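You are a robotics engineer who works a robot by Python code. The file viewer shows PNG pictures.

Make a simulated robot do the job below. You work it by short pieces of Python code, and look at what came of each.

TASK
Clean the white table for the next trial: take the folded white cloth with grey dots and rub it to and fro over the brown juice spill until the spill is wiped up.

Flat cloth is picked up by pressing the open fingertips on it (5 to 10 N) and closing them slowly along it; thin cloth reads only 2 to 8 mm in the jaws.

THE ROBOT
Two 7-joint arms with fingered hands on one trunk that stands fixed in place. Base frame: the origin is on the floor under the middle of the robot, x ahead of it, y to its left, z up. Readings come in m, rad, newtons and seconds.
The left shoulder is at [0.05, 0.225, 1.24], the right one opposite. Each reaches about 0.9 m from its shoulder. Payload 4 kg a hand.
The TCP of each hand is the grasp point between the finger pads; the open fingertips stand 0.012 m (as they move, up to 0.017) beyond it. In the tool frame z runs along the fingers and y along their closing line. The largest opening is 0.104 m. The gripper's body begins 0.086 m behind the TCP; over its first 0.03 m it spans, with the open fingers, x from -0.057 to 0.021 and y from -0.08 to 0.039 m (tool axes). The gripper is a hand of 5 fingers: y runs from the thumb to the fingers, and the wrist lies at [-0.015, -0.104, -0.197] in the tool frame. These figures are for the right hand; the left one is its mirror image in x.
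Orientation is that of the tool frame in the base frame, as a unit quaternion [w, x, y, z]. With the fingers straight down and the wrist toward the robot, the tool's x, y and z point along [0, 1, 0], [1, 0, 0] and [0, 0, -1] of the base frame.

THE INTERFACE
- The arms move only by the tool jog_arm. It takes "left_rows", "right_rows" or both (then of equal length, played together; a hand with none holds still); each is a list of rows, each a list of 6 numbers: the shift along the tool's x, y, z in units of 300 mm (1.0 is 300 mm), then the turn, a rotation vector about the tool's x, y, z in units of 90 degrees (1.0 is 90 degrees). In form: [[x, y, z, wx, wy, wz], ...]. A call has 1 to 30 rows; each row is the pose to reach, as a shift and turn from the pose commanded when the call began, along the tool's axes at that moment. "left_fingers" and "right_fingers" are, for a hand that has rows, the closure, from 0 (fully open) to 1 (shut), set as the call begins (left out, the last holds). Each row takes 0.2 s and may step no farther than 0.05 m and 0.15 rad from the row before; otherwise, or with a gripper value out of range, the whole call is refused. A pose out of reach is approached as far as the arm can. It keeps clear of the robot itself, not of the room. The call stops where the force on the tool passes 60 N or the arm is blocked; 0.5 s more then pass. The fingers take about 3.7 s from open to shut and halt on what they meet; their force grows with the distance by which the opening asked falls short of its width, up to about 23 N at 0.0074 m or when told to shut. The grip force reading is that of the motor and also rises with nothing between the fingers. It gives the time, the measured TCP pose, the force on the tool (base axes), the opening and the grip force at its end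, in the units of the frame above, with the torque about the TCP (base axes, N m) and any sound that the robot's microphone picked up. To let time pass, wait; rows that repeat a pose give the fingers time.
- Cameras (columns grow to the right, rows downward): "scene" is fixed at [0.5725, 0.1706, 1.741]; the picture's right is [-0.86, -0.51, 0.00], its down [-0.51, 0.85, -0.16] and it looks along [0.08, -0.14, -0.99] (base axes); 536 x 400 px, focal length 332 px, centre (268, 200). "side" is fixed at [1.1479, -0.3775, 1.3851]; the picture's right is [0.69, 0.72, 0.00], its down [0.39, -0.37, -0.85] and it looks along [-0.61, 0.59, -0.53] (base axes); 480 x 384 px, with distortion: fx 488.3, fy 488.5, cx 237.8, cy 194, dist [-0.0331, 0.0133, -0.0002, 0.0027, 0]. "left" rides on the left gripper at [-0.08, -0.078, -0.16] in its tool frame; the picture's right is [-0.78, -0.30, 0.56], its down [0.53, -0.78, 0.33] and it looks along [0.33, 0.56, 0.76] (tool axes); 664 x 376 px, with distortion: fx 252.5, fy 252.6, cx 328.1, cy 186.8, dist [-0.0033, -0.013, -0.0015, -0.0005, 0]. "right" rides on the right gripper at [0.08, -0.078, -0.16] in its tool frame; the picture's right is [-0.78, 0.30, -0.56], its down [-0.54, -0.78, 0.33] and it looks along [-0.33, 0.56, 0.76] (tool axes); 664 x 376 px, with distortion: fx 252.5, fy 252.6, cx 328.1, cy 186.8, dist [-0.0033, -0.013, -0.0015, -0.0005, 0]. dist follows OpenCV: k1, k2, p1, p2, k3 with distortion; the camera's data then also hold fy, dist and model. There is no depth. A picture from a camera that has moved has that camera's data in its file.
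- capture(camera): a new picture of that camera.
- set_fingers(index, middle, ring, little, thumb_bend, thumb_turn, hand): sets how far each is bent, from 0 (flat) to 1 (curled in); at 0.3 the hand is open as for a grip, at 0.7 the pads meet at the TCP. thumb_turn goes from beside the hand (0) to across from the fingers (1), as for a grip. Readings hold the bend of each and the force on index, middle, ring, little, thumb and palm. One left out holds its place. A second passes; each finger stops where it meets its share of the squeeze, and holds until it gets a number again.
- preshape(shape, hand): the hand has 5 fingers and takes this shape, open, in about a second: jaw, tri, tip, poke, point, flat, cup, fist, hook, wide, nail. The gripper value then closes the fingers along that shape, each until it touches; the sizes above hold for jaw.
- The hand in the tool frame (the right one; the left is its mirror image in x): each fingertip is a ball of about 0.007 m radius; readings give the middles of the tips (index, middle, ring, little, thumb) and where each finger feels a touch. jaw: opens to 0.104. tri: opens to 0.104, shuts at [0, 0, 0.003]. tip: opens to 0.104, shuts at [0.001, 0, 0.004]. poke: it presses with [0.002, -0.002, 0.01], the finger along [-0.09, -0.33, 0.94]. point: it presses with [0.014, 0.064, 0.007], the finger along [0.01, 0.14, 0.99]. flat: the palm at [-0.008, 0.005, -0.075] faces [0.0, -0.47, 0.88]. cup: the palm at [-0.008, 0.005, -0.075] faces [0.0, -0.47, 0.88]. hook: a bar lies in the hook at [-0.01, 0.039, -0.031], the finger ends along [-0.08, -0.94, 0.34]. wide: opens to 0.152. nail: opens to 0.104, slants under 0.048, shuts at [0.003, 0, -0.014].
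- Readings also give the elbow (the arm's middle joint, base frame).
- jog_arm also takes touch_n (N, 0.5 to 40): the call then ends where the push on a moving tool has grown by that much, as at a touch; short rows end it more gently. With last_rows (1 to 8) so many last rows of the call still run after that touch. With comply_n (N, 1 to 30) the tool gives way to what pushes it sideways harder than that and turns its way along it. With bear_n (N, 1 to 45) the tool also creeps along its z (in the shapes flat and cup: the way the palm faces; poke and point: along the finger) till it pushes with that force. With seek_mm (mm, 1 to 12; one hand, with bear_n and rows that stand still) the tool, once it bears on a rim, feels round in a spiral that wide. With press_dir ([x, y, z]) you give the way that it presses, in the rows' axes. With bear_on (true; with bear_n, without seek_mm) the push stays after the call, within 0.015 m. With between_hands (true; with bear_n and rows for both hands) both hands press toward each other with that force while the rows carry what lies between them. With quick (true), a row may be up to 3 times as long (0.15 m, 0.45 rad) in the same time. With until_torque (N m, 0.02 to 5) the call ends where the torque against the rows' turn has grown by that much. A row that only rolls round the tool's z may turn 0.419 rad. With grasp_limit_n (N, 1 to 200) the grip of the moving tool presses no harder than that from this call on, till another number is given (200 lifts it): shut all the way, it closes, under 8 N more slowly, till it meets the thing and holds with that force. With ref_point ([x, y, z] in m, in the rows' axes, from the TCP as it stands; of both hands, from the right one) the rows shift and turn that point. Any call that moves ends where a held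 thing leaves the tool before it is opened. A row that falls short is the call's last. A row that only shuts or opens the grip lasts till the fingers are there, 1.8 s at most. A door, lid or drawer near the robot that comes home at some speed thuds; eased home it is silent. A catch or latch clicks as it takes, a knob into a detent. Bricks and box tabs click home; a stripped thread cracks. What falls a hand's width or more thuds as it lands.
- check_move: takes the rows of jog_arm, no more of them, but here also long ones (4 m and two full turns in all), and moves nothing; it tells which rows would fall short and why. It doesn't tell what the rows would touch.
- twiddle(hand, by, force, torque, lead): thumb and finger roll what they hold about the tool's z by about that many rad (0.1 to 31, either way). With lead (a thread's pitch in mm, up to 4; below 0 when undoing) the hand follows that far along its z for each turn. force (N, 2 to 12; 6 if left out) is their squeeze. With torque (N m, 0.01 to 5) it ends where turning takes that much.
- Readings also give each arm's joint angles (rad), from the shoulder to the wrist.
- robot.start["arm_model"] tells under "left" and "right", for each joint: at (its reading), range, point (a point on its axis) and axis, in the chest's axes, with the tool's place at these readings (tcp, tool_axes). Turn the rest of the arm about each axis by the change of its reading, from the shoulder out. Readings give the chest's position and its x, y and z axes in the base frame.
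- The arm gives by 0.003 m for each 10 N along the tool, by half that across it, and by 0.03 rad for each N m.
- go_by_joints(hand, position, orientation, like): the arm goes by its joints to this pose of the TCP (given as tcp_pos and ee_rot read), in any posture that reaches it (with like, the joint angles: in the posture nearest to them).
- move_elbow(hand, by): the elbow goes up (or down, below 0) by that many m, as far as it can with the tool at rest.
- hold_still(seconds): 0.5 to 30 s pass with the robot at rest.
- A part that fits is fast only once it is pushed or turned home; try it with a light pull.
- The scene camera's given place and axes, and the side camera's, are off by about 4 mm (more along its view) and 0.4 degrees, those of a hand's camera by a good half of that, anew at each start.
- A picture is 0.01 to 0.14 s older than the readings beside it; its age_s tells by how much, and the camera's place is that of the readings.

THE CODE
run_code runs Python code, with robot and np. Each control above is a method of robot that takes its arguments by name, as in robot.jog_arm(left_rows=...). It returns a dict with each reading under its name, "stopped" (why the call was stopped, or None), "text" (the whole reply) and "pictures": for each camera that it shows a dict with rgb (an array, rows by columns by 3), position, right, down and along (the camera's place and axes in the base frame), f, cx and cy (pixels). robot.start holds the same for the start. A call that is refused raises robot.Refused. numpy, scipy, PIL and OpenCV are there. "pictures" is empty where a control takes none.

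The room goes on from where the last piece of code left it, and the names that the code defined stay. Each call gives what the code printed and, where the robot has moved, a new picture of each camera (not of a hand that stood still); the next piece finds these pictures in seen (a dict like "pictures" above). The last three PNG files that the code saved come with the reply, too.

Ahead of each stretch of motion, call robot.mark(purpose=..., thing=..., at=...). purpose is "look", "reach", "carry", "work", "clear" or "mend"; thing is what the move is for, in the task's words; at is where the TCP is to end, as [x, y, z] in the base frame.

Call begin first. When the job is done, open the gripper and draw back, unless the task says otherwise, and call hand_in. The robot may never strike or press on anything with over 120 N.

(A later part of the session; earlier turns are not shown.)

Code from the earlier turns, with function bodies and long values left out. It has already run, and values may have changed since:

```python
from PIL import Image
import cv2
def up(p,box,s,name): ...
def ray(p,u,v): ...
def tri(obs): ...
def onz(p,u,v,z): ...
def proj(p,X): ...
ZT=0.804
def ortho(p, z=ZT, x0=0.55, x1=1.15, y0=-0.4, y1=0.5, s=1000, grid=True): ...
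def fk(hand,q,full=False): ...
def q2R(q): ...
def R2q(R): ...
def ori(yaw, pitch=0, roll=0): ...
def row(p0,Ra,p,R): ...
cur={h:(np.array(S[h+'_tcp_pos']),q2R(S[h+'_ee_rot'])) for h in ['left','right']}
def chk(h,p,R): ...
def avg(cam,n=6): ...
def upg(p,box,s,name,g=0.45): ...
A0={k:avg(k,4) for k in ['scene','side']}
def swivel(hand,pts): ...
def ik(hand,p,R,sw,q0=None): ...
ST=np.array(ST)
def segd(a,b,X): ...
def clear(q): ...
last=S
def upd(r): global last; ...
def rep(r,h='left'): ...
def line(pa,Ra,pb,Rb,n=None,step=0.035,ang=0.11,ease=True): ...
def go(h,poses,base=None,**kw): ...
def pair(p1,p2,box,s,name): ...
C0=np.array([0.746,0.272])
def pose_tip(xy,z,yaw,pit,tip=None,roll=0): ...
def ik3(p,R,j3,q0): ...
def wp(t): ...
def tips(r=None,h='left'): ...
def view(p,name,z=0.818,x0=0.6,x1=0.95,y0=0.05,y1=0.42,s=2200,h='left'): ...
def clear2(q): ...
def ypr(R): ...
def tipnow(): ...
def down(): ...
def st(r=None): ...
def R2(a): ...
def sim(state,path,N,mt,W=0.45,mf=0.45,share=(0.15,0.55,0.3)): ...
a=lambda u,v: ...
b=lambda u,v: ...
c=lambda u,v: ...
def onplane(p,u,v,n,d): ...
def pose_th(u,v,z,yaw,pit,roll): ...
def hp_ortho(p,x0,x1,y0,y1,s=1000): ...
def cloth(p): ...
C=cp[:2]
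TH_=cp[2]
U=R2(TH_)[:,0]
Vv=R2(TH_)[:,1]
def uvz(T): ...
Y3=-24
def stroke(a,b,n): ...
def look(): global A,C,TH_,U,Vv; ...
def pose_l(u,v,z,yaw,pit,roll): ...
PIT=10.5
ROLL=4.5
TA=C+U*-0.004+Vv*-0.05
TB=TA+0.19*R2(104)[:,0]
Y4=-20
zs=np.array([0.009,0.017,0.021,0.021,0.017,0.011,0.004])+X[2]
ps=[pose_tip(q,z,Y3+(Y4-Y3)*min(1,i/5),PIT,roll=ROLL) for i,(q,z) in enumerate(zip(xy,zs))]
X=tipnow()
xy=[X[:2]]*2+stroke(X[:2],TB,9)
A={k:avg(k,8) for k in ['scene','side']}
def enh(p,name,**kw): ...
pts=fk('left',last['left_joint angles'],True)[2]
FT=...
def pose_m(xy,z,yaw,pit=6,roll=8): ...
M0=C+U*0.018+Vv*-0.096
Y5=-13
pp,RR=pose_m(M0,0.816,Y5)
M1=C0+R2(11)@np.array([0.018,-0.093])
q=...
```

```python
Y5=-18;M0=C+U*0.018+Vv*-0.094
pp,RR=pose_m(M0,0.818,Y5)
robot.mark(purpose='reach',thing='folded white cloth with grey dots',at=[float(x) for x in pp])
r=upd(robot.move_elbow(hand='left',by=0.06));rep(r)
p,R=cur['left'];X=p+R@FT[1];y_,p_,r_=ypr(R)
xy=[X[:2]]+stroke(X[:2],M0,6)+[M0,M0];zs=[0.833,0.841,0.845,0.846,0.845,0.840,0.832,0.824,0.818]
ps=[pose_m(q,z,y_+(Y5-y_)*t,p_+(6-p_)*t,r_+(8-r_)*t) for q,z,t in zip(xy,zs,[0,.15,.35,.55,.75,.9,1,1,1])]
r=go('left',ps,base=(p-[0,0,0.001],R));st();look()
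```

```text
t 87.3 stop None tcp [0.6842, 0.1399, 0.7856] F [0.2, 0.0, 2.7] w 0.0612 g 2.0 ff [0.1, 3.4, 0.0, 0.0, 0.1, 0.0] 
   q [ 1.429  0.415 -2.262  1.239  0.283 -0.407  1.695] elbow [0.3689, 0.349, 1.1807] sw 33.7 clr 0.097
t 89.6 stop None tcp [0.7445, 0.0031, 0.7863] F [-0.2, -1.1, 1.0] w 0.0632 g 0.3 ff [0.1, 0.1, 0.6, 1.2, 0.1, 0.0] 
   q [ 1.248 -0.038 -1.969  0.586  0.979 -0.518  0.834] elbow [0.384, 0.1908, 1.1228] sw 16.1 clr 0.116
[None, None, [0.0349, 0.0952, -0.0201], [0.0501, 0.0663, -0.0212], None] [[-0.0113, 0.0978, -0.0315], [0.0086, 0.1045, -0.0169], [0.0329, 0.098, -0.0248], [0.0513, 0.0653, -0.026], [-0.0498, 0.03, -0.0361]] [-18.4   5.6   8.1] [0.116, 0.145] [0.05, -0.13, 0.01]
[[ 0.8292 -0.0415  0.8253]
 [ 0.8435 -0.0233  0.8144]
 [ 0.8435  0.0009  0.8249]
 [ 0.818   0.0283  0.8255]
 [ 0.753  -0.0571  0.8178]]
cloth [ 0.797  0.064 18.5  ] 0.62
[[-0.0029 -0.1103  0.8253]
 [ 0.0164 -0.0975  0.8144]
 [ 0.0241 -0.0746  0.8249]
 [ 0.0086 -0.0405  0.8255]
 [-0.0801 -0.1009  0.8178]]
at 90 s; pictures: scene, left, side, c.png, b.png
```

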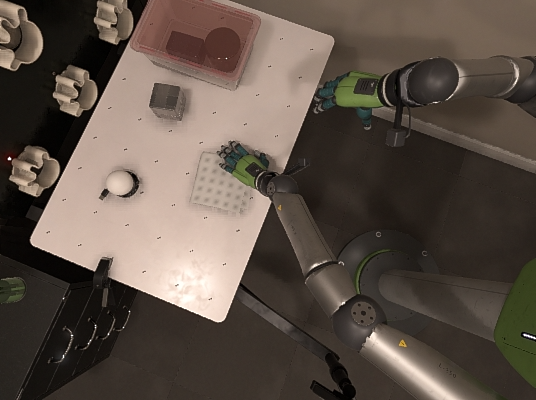

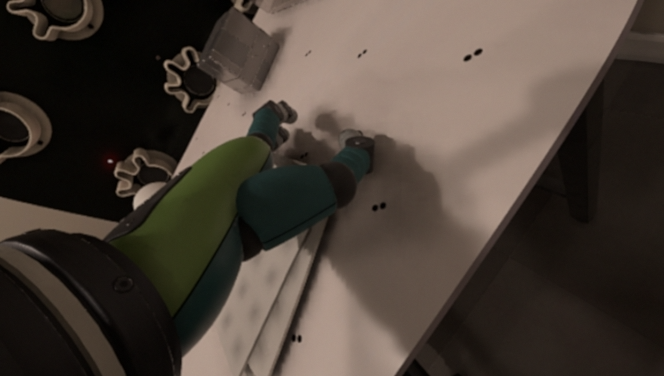

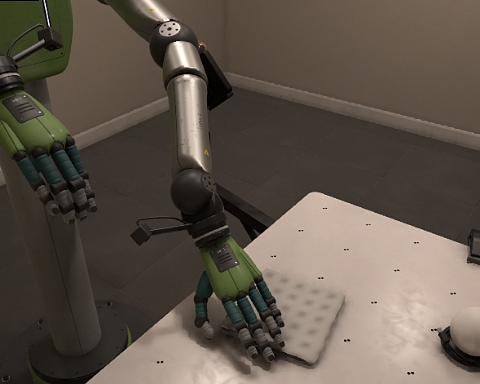

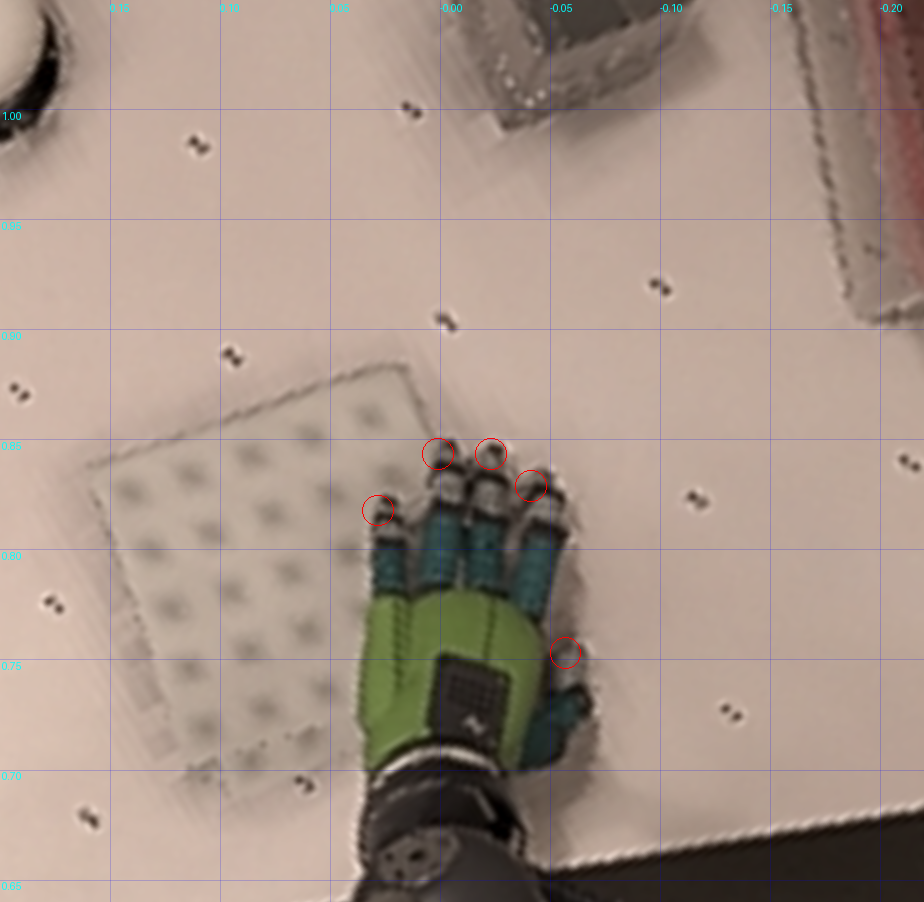

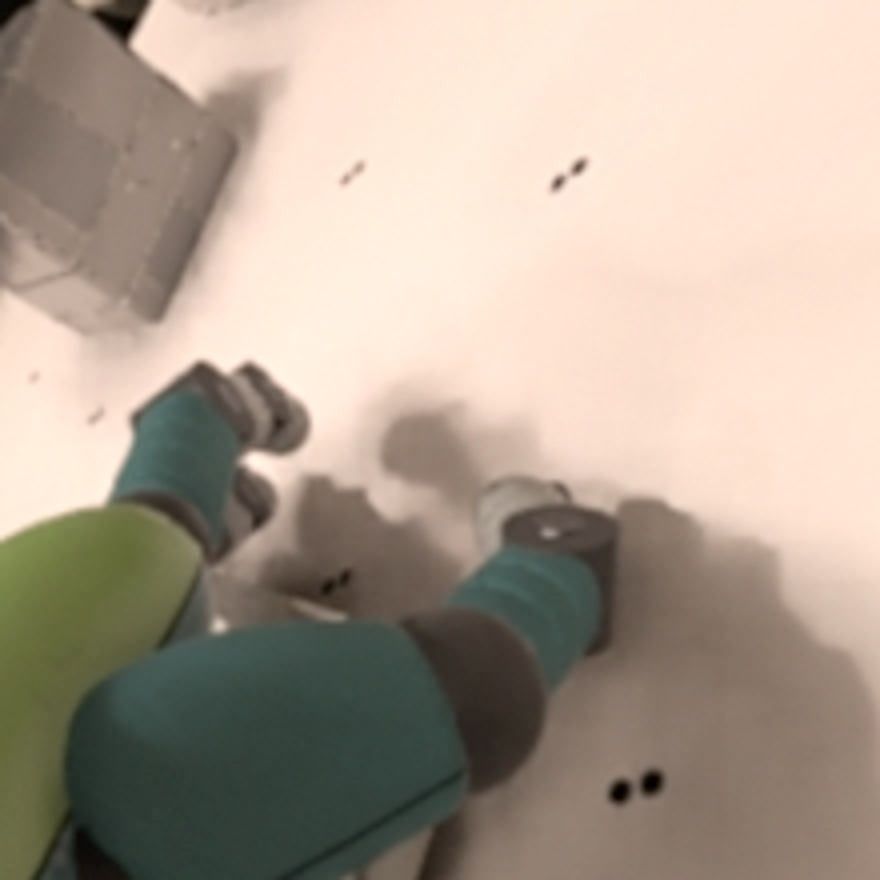

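```python
p,R=cur['left'];X=p+R@FT[1];y_,p_,r_=ypr(R)
M1=C0+R2(12)@np.array([0.010,-0.088]);Y6=-24
robot.mark(purpose='carry',thing='folded white cloth with grey dots',at=[float(x) for x in pose_m(M1,0.815,Y6)[0]])
r=upd(robot.move_elbow(hand='left',by=0.032));rep(r)
ss=[0.02,0.07,0.15,0.24,0.33,0.41,0.47,0.5]
r=go('left',[pose_m(X[:2]+(M1-X[:2])*s,X[2],y_+(Y6-y_)*s,6,8) for s in ss],bear_n=3,press_dir=down());st()
def look(y0=-0.08,y1=0.42):
    global A,C,TH_,U,Vv
    A={k:avg(k,2) for k in ['scene']}
    cp,sc=cloth(A['scene']);C=cp[:2];TH_=cp[2];U=R2(TH_)[:,0];Vv=R2(TH_)[:,1];print('cloth',cp,sc);print(uvz(tips()))
    view(A['scene'],'c.png',z=0.815,x0=0.58,x1=0.95,y0=y0,y1=y1,s=1800)
look()
```

```text
t 91.0 stop None tcp [0.7449, 0.0023, 0.7879] F [0.4, 0.2, 2.5] w 0.0629 g 1.0 ff [0.1, 0.1, 0.5, 1.5, 0.0, 0.1] 
   q [ 1.356 -0.119 -2.424  0.583  1.323 -0.389  0.963] elbow [0.3821, 0.1694, 1.1525] sw 43.7 clr 0.143
t 93.1 stop None tcp [0.7107, 0.1128, 0.7864] F [0.3, -0.3, 3.8] w 0.0614 g 1.8 ff [0.0, 1.9, 0.8, 0.2, 0.9, 0.1] 
   q [ 1.468  0.237 -2.365  1.054  0.714 -0.356  1.396] elbow [0.3887, 0.2958, 1.1923] sw 40.7 clr 0.111
[None, [0.0126, 0.1012, -0.0164], [0.0318, 0.0974, -0.0198], None, [-0.044, 0.03, -0.0301]] [[-0.0113, 0.0978, -0.0315], [0.0104, 0.1066, -0.0181], [0.0331, 0.0977, -0.025], [0.0512, 0.0668, -0.0258], [-0.0487, 0.0308, -0.0362]] [-21.    6.1   7.7] [0.111, 0.136] [-0.07, -0.19, -0.09]
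[[0.793  0.0647 0.8263]
 [0.8106 0.0829 0.8169]
 [0.8091 0.1066 0.8258]
 [0.7865 0.1344 0.8257]
 [0.7173 0.0534 0.8189]]
cloth [ 0.768  0.155 18.5  ] 0.56
[[-0.0049 -0.0936  0.8263]
 [ 0.0175 -0.0819  0.8169]
 [ 0.0236 -0.0589  0.8258]
 [ 0.011  -0.0254  0.8257]
 [-0.0803 -0.0803  0.8189]]
at 93 s; pictures: scene, left, side, c.png
```

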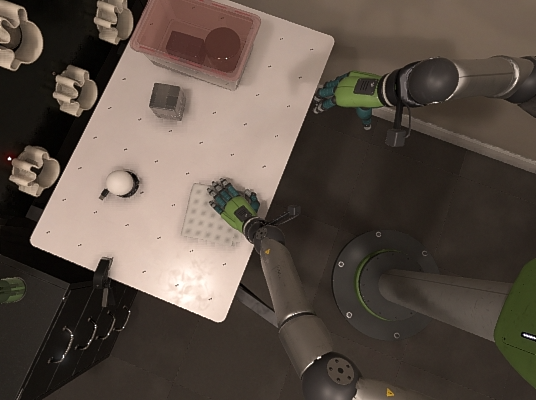

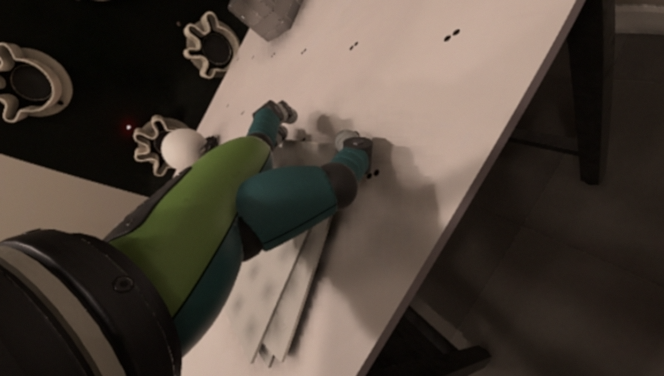

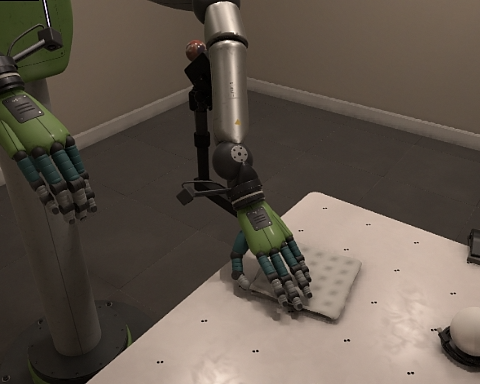

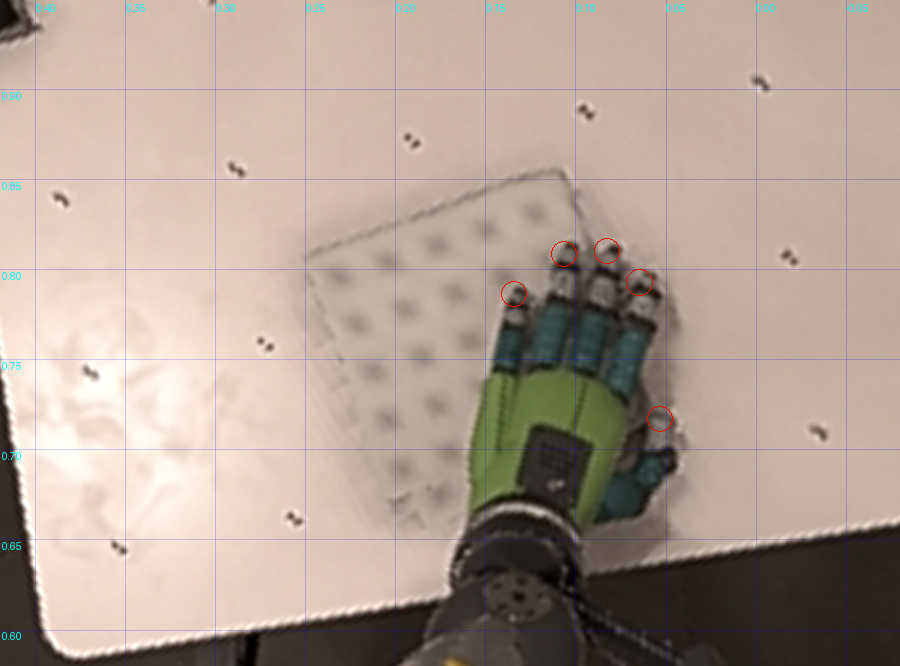

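```python
p,R=cur['left'];X=p+R@FT[1];y_,p_,r_=ypr(R)
M1=C0+R2(14)@np.array([0.016,-0.082]);Y6=-25
robot.mark(purpose='carry',thing='folded white cloth with grey dots',at=[float(x) for x in pose_m(M1,0.815,Y6)[0]])
ss=[0.05,0.16,0.32,0.5,0.68,0.84,0.95,1]
r=go('left',[pose_m(X[:2]+(M1-X[:2])*s,X[2],y_+(Y6-y_)*s,6,8) for s in ss],bear_n=3,press_dir=down());st();look()
A={k:avg(k,8) for k in ['scene','side']}
enh(A['scene'],'b.png');up(A['side'],(170,270,370,384),5,'a.png')
```

```text
t 93.8 stop stopped in row 2 (left hand): the held thing left the tool; the commanded pose is now the measured one tcp [0.711, 0.1131, 0.7861] F [-0.5, -0.1, 0.9] w 0.0621 g 0.7 ff [0.0, 0.1, 0.6, 0.2, 0.0, 0.0] 
   q [ 1.463  0.243 -2.353  1.056  0.698 -0.361  1.396] elbow [0.3903, 0.2946, 1.1883] sw 40.0 clr 0.109
[None, None, [0.0316, 0.0968, -0.0188], None, None] [[-0.0113, 0.0978, -0.0315], [0.01, 0.1031, -0.0165], [0.0331, 0.0977, -0.025], [0.0495, 0.0661, -0.0265], [-0.0469, 0.0303, -0.036]] [-21.1   6.5   7.8] [0.109, 0.134] [-0.01, -0.1, 0.01]
[[0.793  0.065  0.8266]
 [0.8075 0.0842 0.8153]
 [0.8091 0.1068 0.8262]
 [0.7851 0.1332 0.8263]
 [0.7176 0.0555 0.8186]]
cloth [ 0.767  0.159 19.5  ] 0.58
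[[-0.0069 -0.0973  0.8266]
 [ 0.0132 -0.0841  0.8153]
 [ 0.0222 -0.0632  0.8262]
 [ 0.0085 -0.0303  0.8263]
 [-0.0811 -0.081   0.8186]]
at 94 s; pictures: scene, side, c.png, b.png, a.png
```

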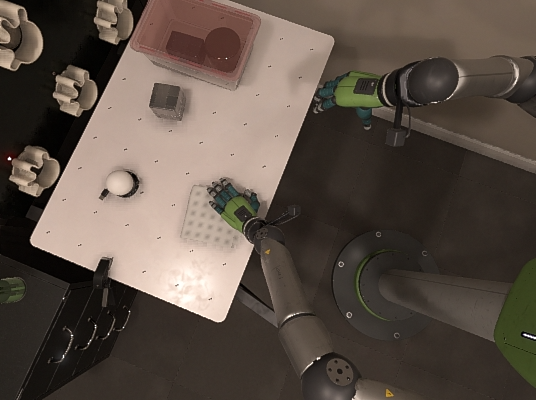

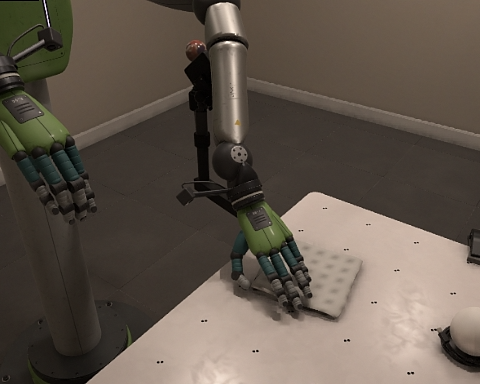

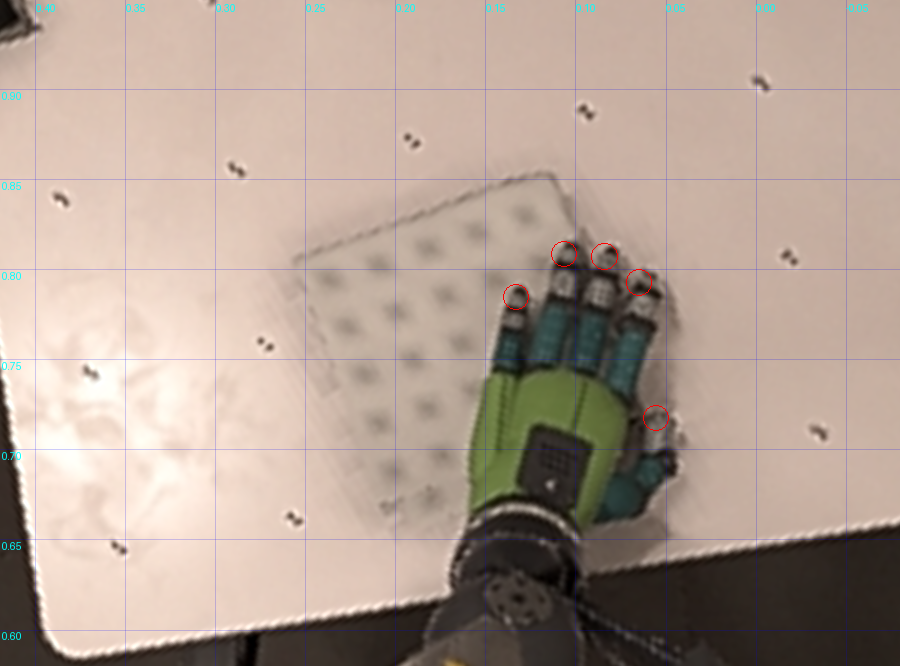

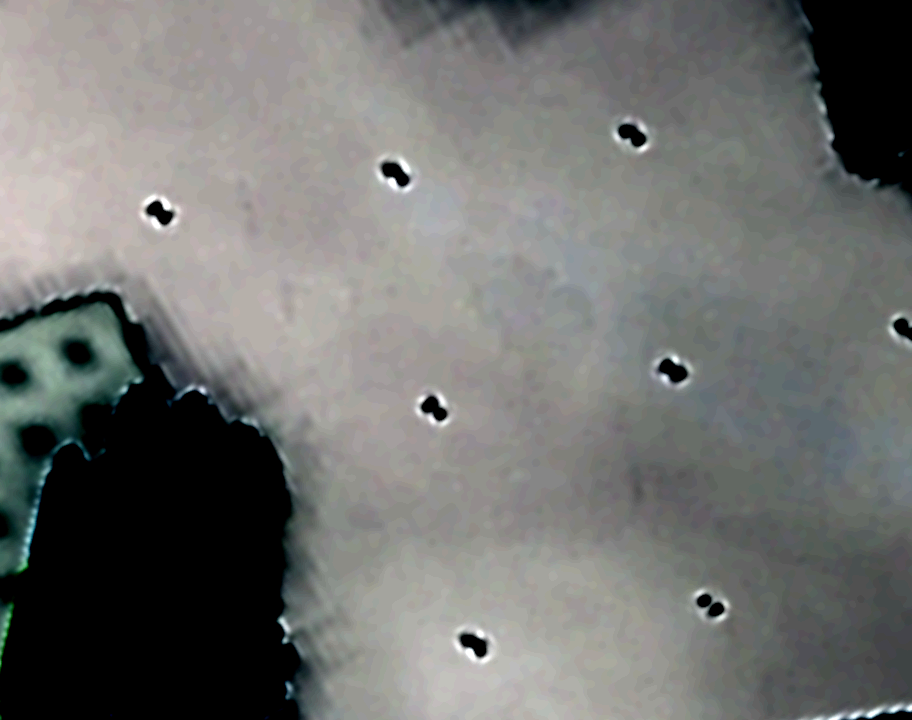

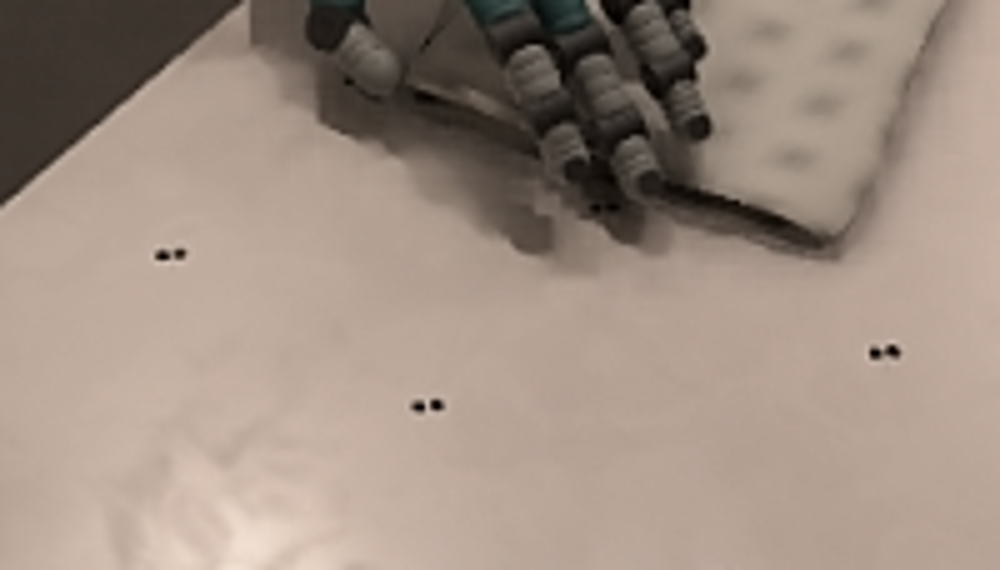

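```python
def avgf(cam,n):
    ps=[robot.capture(camera=cam)['pictures'][cam] for i in range(n)]
    p=dict(ps[-1]);p['f32']=np.mean([x['rgb'] for x in ps],0).astype(np.float32);return p
def orthof(p,x0=0.72,x1=0.95,y0=-0.18,y1=0.08,s=1500):
    W=int((y1-y0)*s);H=int((x1-x0)*s);Y,X=np.meshgrid(y1-(np.arange(W)+.5)/s,x1-(np.arange(H)+.5)/s)
    uv=proj(p,np.stack([X.ravel(),Y.ravel(),np.full(X.size,ZT)],1)).reshape(H,W,2).astype(np.float32)
    return cv2.remap(p['f32'],uv[...,0],uv[...,1],cv2.INTER_LINEAR)
def resid(p):
    g=orthof(p);l=g.mean(2);hp=l-cv2.GaussianBlur(l,(0,0),35);br=cv2.GaussianBlur(g[...,2]/(g[...,0]+1e-3),(0,0),3)
    return np.hstack([np.clip(g,0,255)]+[np.repeat(np.clip(x,0,255)[...,None],3,2) for x in (128+hp*20,128+(br-np.median(br))*2500)]).astype(np.uint8)
F={k:avgf(k,12) for k in ['scene','right']}
s0=dict(A0['scene']);s0['f32']=s0['rgb'].astype(np.float32)
Image.fromarray(np.vstack([resid(s0),resid(F['scene']),resid(F['right'])])).save('a.png')
Image.fromarray(F['right']['f32'].astype(np.uint8)).crop((120,20,400,220)).resize((1120,800),Image.BICUBIC).save('b.png')
```

```text
at 94 s; pictures: a.png, b.png
```

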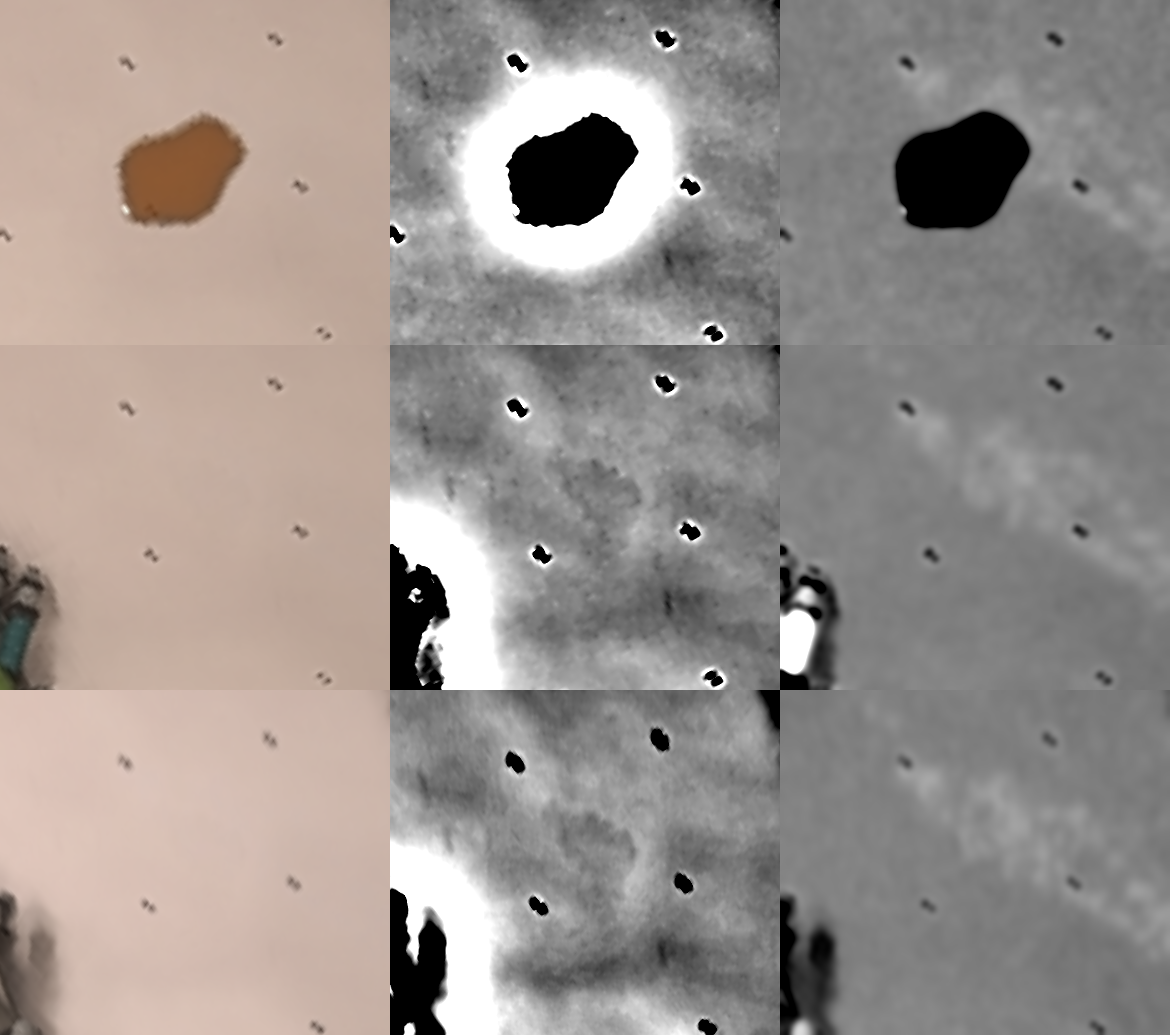

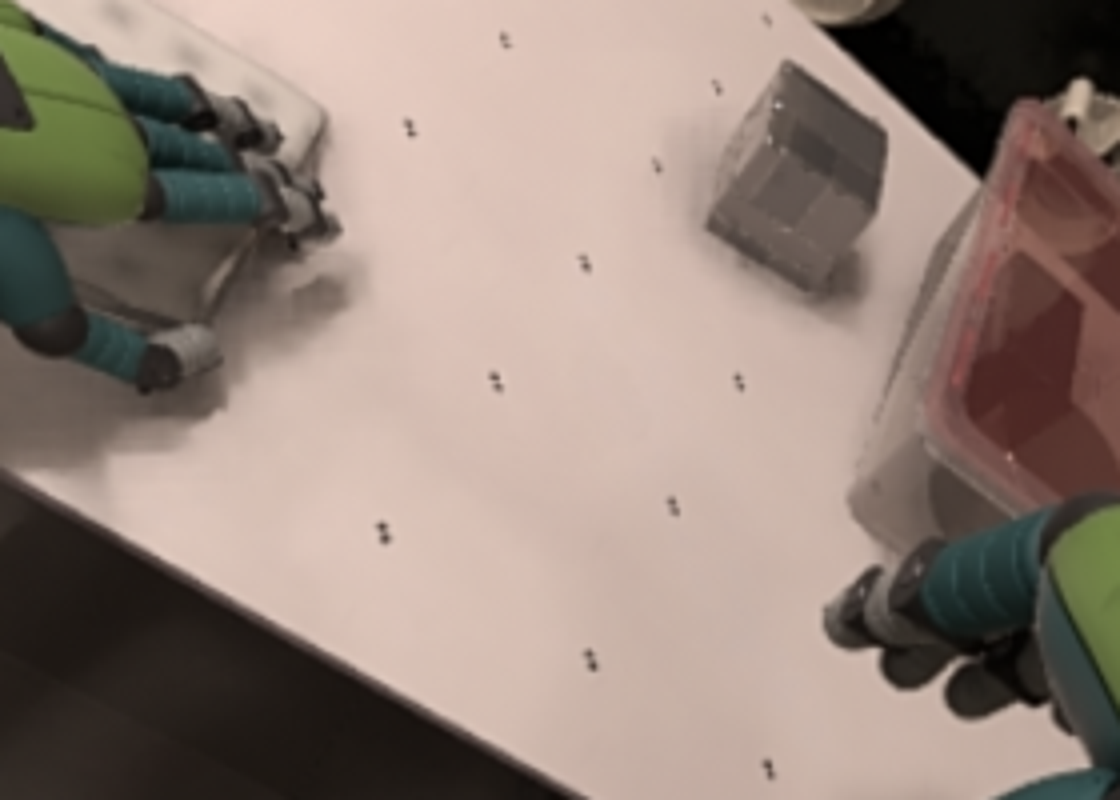

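```python
p,R=cur['left'];X=p+R@FT[1];y_,p_,r_=ypr(R)
robot.mark(purpose='carry',thing='folded white cloth with grey dots',at=[float(x) for x in pose_m(M1,0.815,Y6)[0]])
r=go('left',[pose_m(X[:2]+(M1-X[:2])*s,X[2],y_+(Y6-y_)*s,6,8) for s in ss],bear_n=3,press_dir=down());st();look()
```

```text
t 96.0 stop None tcp [0.6865, 0.2324, 0.7865] F [-0.7, -1.8, 5.2] w 0.0606 g 1.9 ff [0.0, 0.8, 0.1, 0.6, 3.1, 0.0] 
   q [ 1.478  0.534 -2.323  1.192  0.562 -0.218  1.297] elbow [0.3555, 0.3913, 1.1992] sw 38.6 clr 0.117
[None, [0.0126, 0.1011, -0.0129], None, [0.0497, 0.0645, -0.0193], [-0.0461, 0.0347, -0.0272]] [[-0.0113, 0.0978, -0.0315], [0.0105, 0.1049, -0.0176], [0.0331, 0.0977, -0.025], [0.0505, 0.0647, -0.0247], [-0.0465, 0.0313, -0.0362]] [-24.8   6.    7.7] [0.117, 0.122] [-0.17, -0.12, -0.07]
[[0.7655 0.1789 0.8263]
 [0.7828 0.1968 0.8163]
 [0.7843 0.2196 0.8258]
 [0.7615 0.2492 0.8244]
 [0.6905 0.1744 0.8192]]
cloth [ 0.746  0.269 16.5  ] 0.6
[[-0.0069 -0.0919  0.8263]
 [ 0.0147 -0.0797  0.8163]
 [ 0.0227 -0.0582  0.8258]
 [ 0.0093 -0.0234  0.8244]
 [-0.08   -0.075   0.8192]]
at 96 s; pictures: scene, left, side, c.png
```

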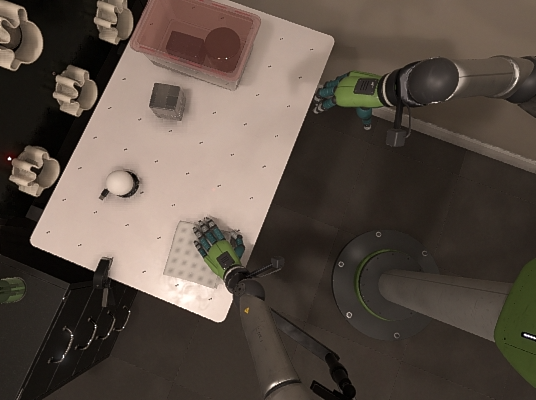

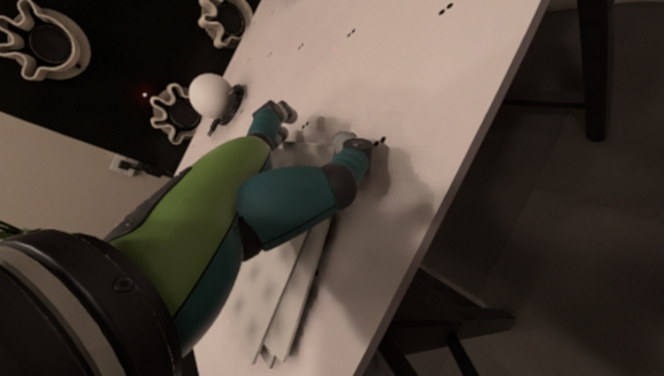

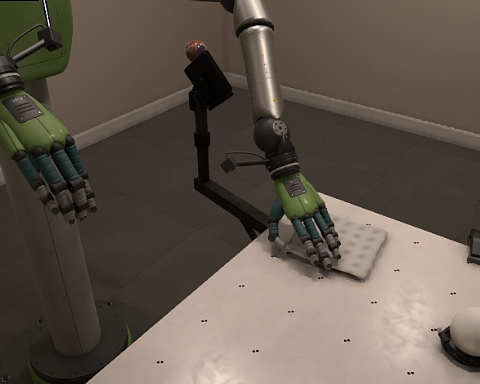

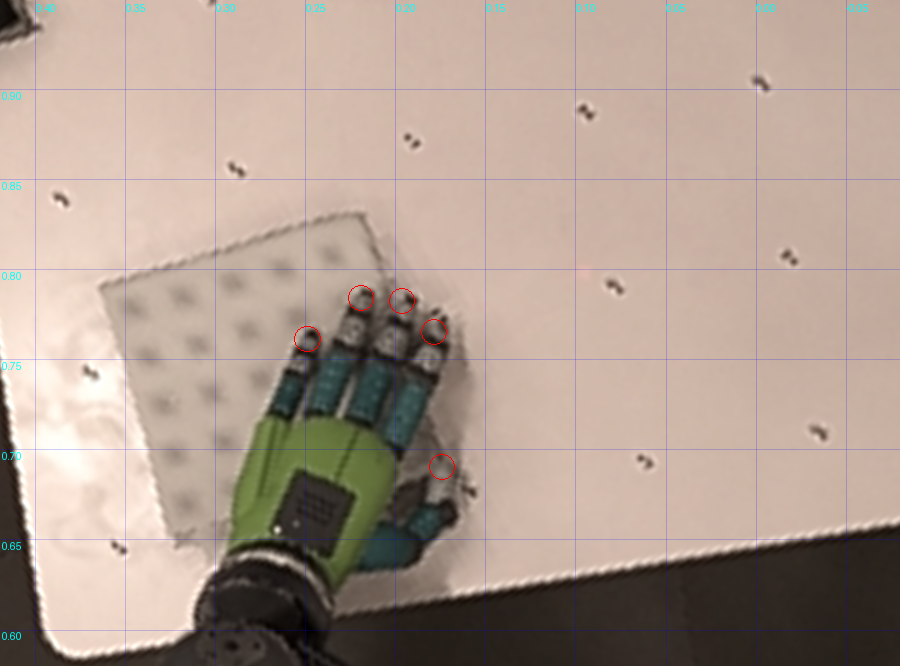

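```python
PE=np.array([0.585,0.27,1.02])
robot.mark(purpose='clear',thing='folded white cloth with grey dots',at=[float(x) for x in PE])
p,R=cur['left'];p1=p+[-0.012,-0.003,0.075];R1=ori(-19,3,5)
r=go('left',[(p+[0,-0.003,0.008],R),(p+[-0.002,-0.005,0.025],ori(-24,5.5,7.5)),(p+[-0.006,-0.005,0.05],ori(-22,4.5,6.5)),(p1,R1)])
if r['stopped'] and 'left the tool' in r['stopped']:
    r=go('left',line(*cur['left'],p1,R1,n=3,ease=False))
print(clear2(r['left_joint angles']))
if r['stopped'] is None and clear2(r['left_joint angles'])[1]>0.11:
    r=go('left',line(*cur['left'],PE,ori(0),n=7),left_fingers=0.0);print(clear2(r['left_joint angles']),r['left_shape'],r['left_bend'])
A={k:avg(k,6) for k in ['scene','side']}
print(cloth(A['scene']));pair(A0['scene'],A['scene'],(20,0,340,330),2,'a.png');ortho(A['scene']).save('b.png')
```

```text
t 96.7 stop stopped in row 2 (left hand): the held thing left the tool; the commanded pose is now the measured one tcp [0.6854, 0.2278, 0.8011] F [-0.2, 0.7, -0.5] w 0.0609 g 0.1 ff [0.1, 0.0, 0.0, 0.0, 0.1, 0.0] 
   q [ 1.517  0.541 -2.332  1.234  0.637 -0.244  1.236] elbow [0.3565, 0.3953, 1.2073] sw 38.5 clr 0.126
t 97.8 stop None tcp [0.6741, 0.231, 0.8614] F [0.4, 0.2, 0.4] w 0.0625 g 0.0 ff [0.0, 0.0, 0.0, 0.0, 0.0, 0.1] 
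   q [ 1.639  0.621 -2.281  1.389  0.935 -0.396  1.025] elbow [0.3452, 0.4165, 1.2459] sw 33.6 clr 0.149
[0.149, 0.159]
t 99.6 stop None tcp [0.5847, 0.2684, 1.0219] F [0.2, -0.5, 0.6] w 0.0 g 0.0 ff [0.1, 0.0, 0.1, 0.0, 0.1, 0.0] 
   q [ 1.909  0.983 -2.068  1.876  1.108 -0.93   1.086] elbow [0.2494, 0.5073, 1.2998] sw 15.8 clr 0.186
[0.186, 0.205] flat [0.0, 0.0, 0.0, 0.03, 0.7, 0.0]
(array([ 0.746,  0.27 , 16.5  ]), 0.73)
at 100 s; pictures: scene, left, side, a.png, b.png
```

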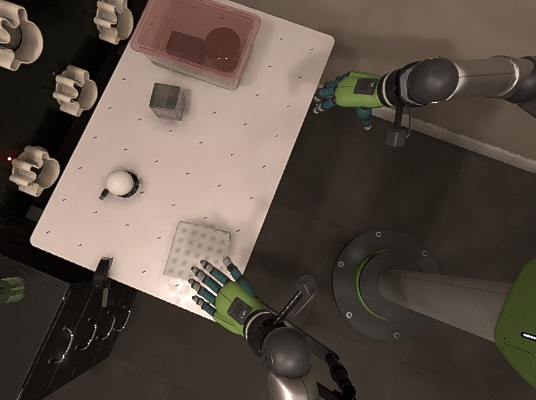

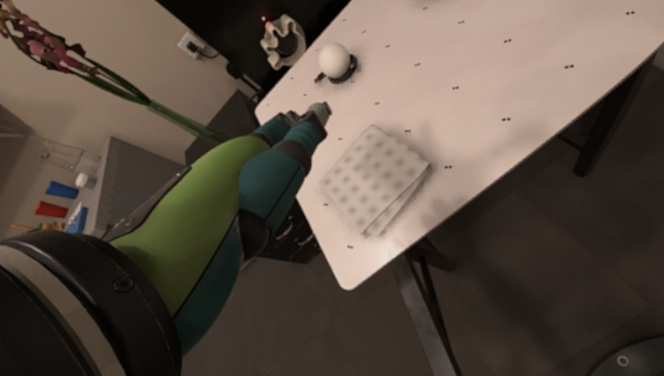

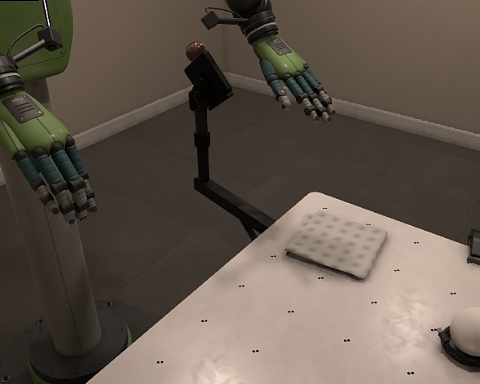

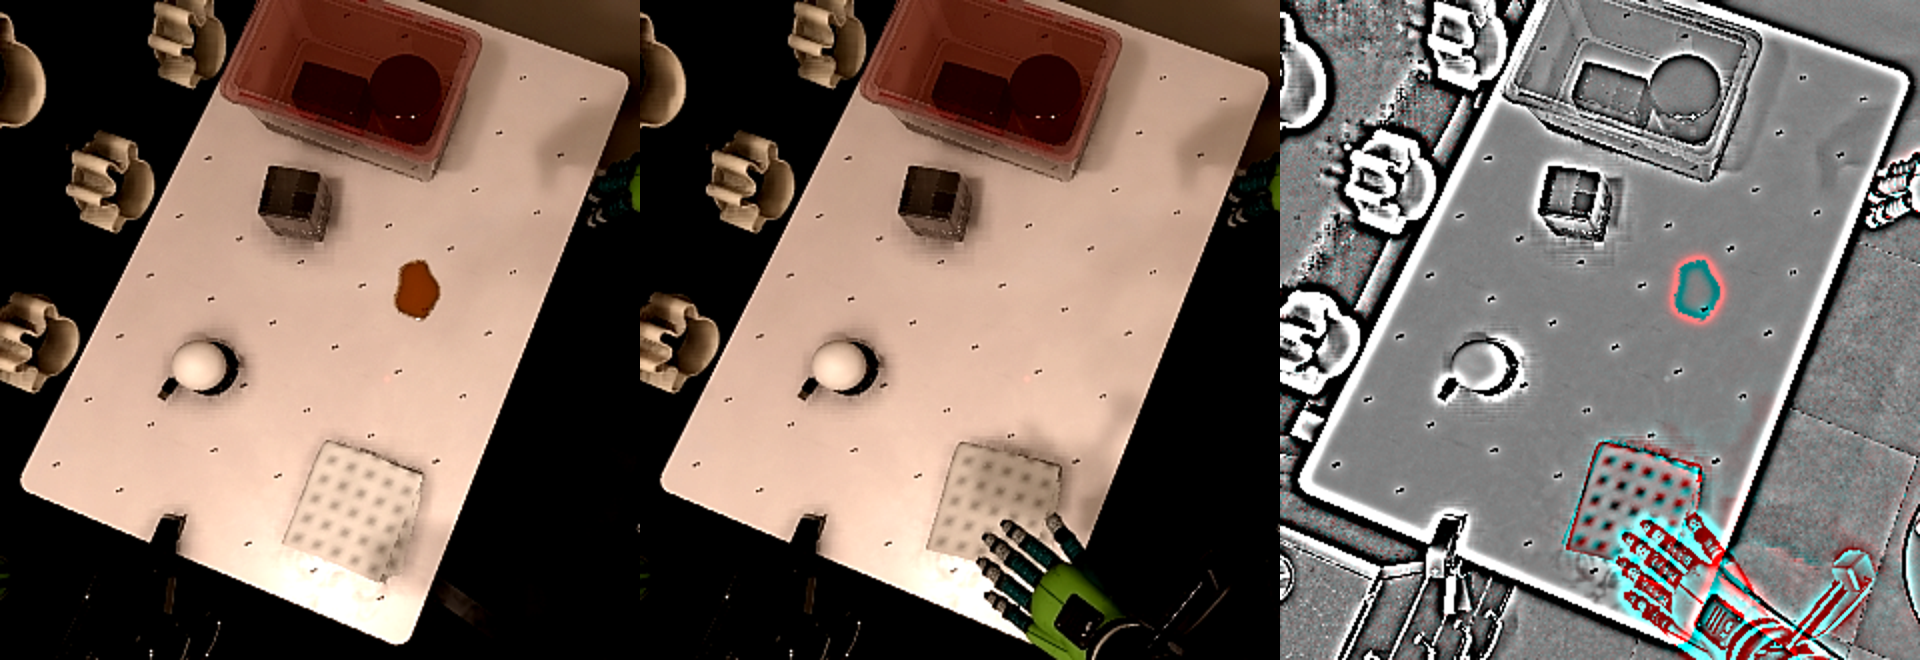

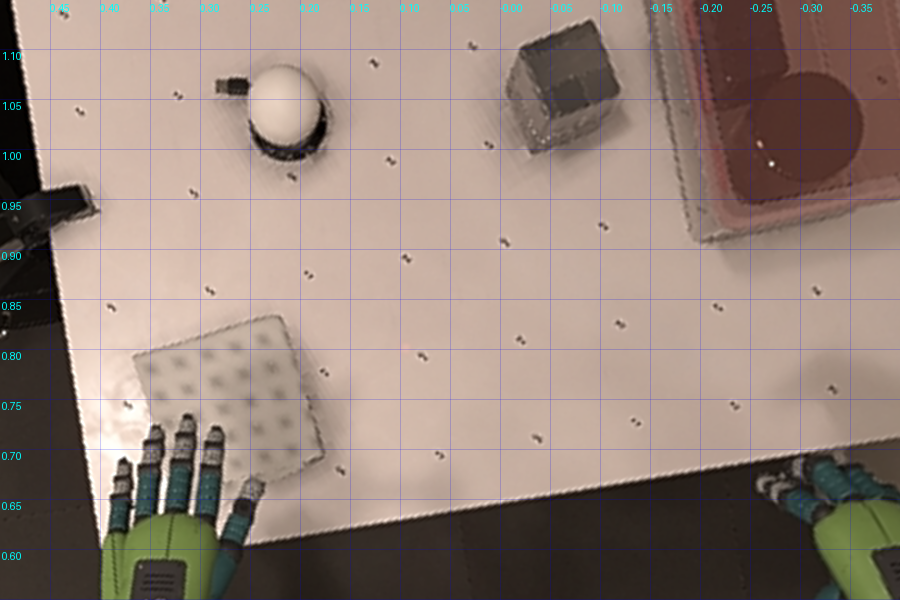

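Request:
hand_in()

```text
Handed in.
```

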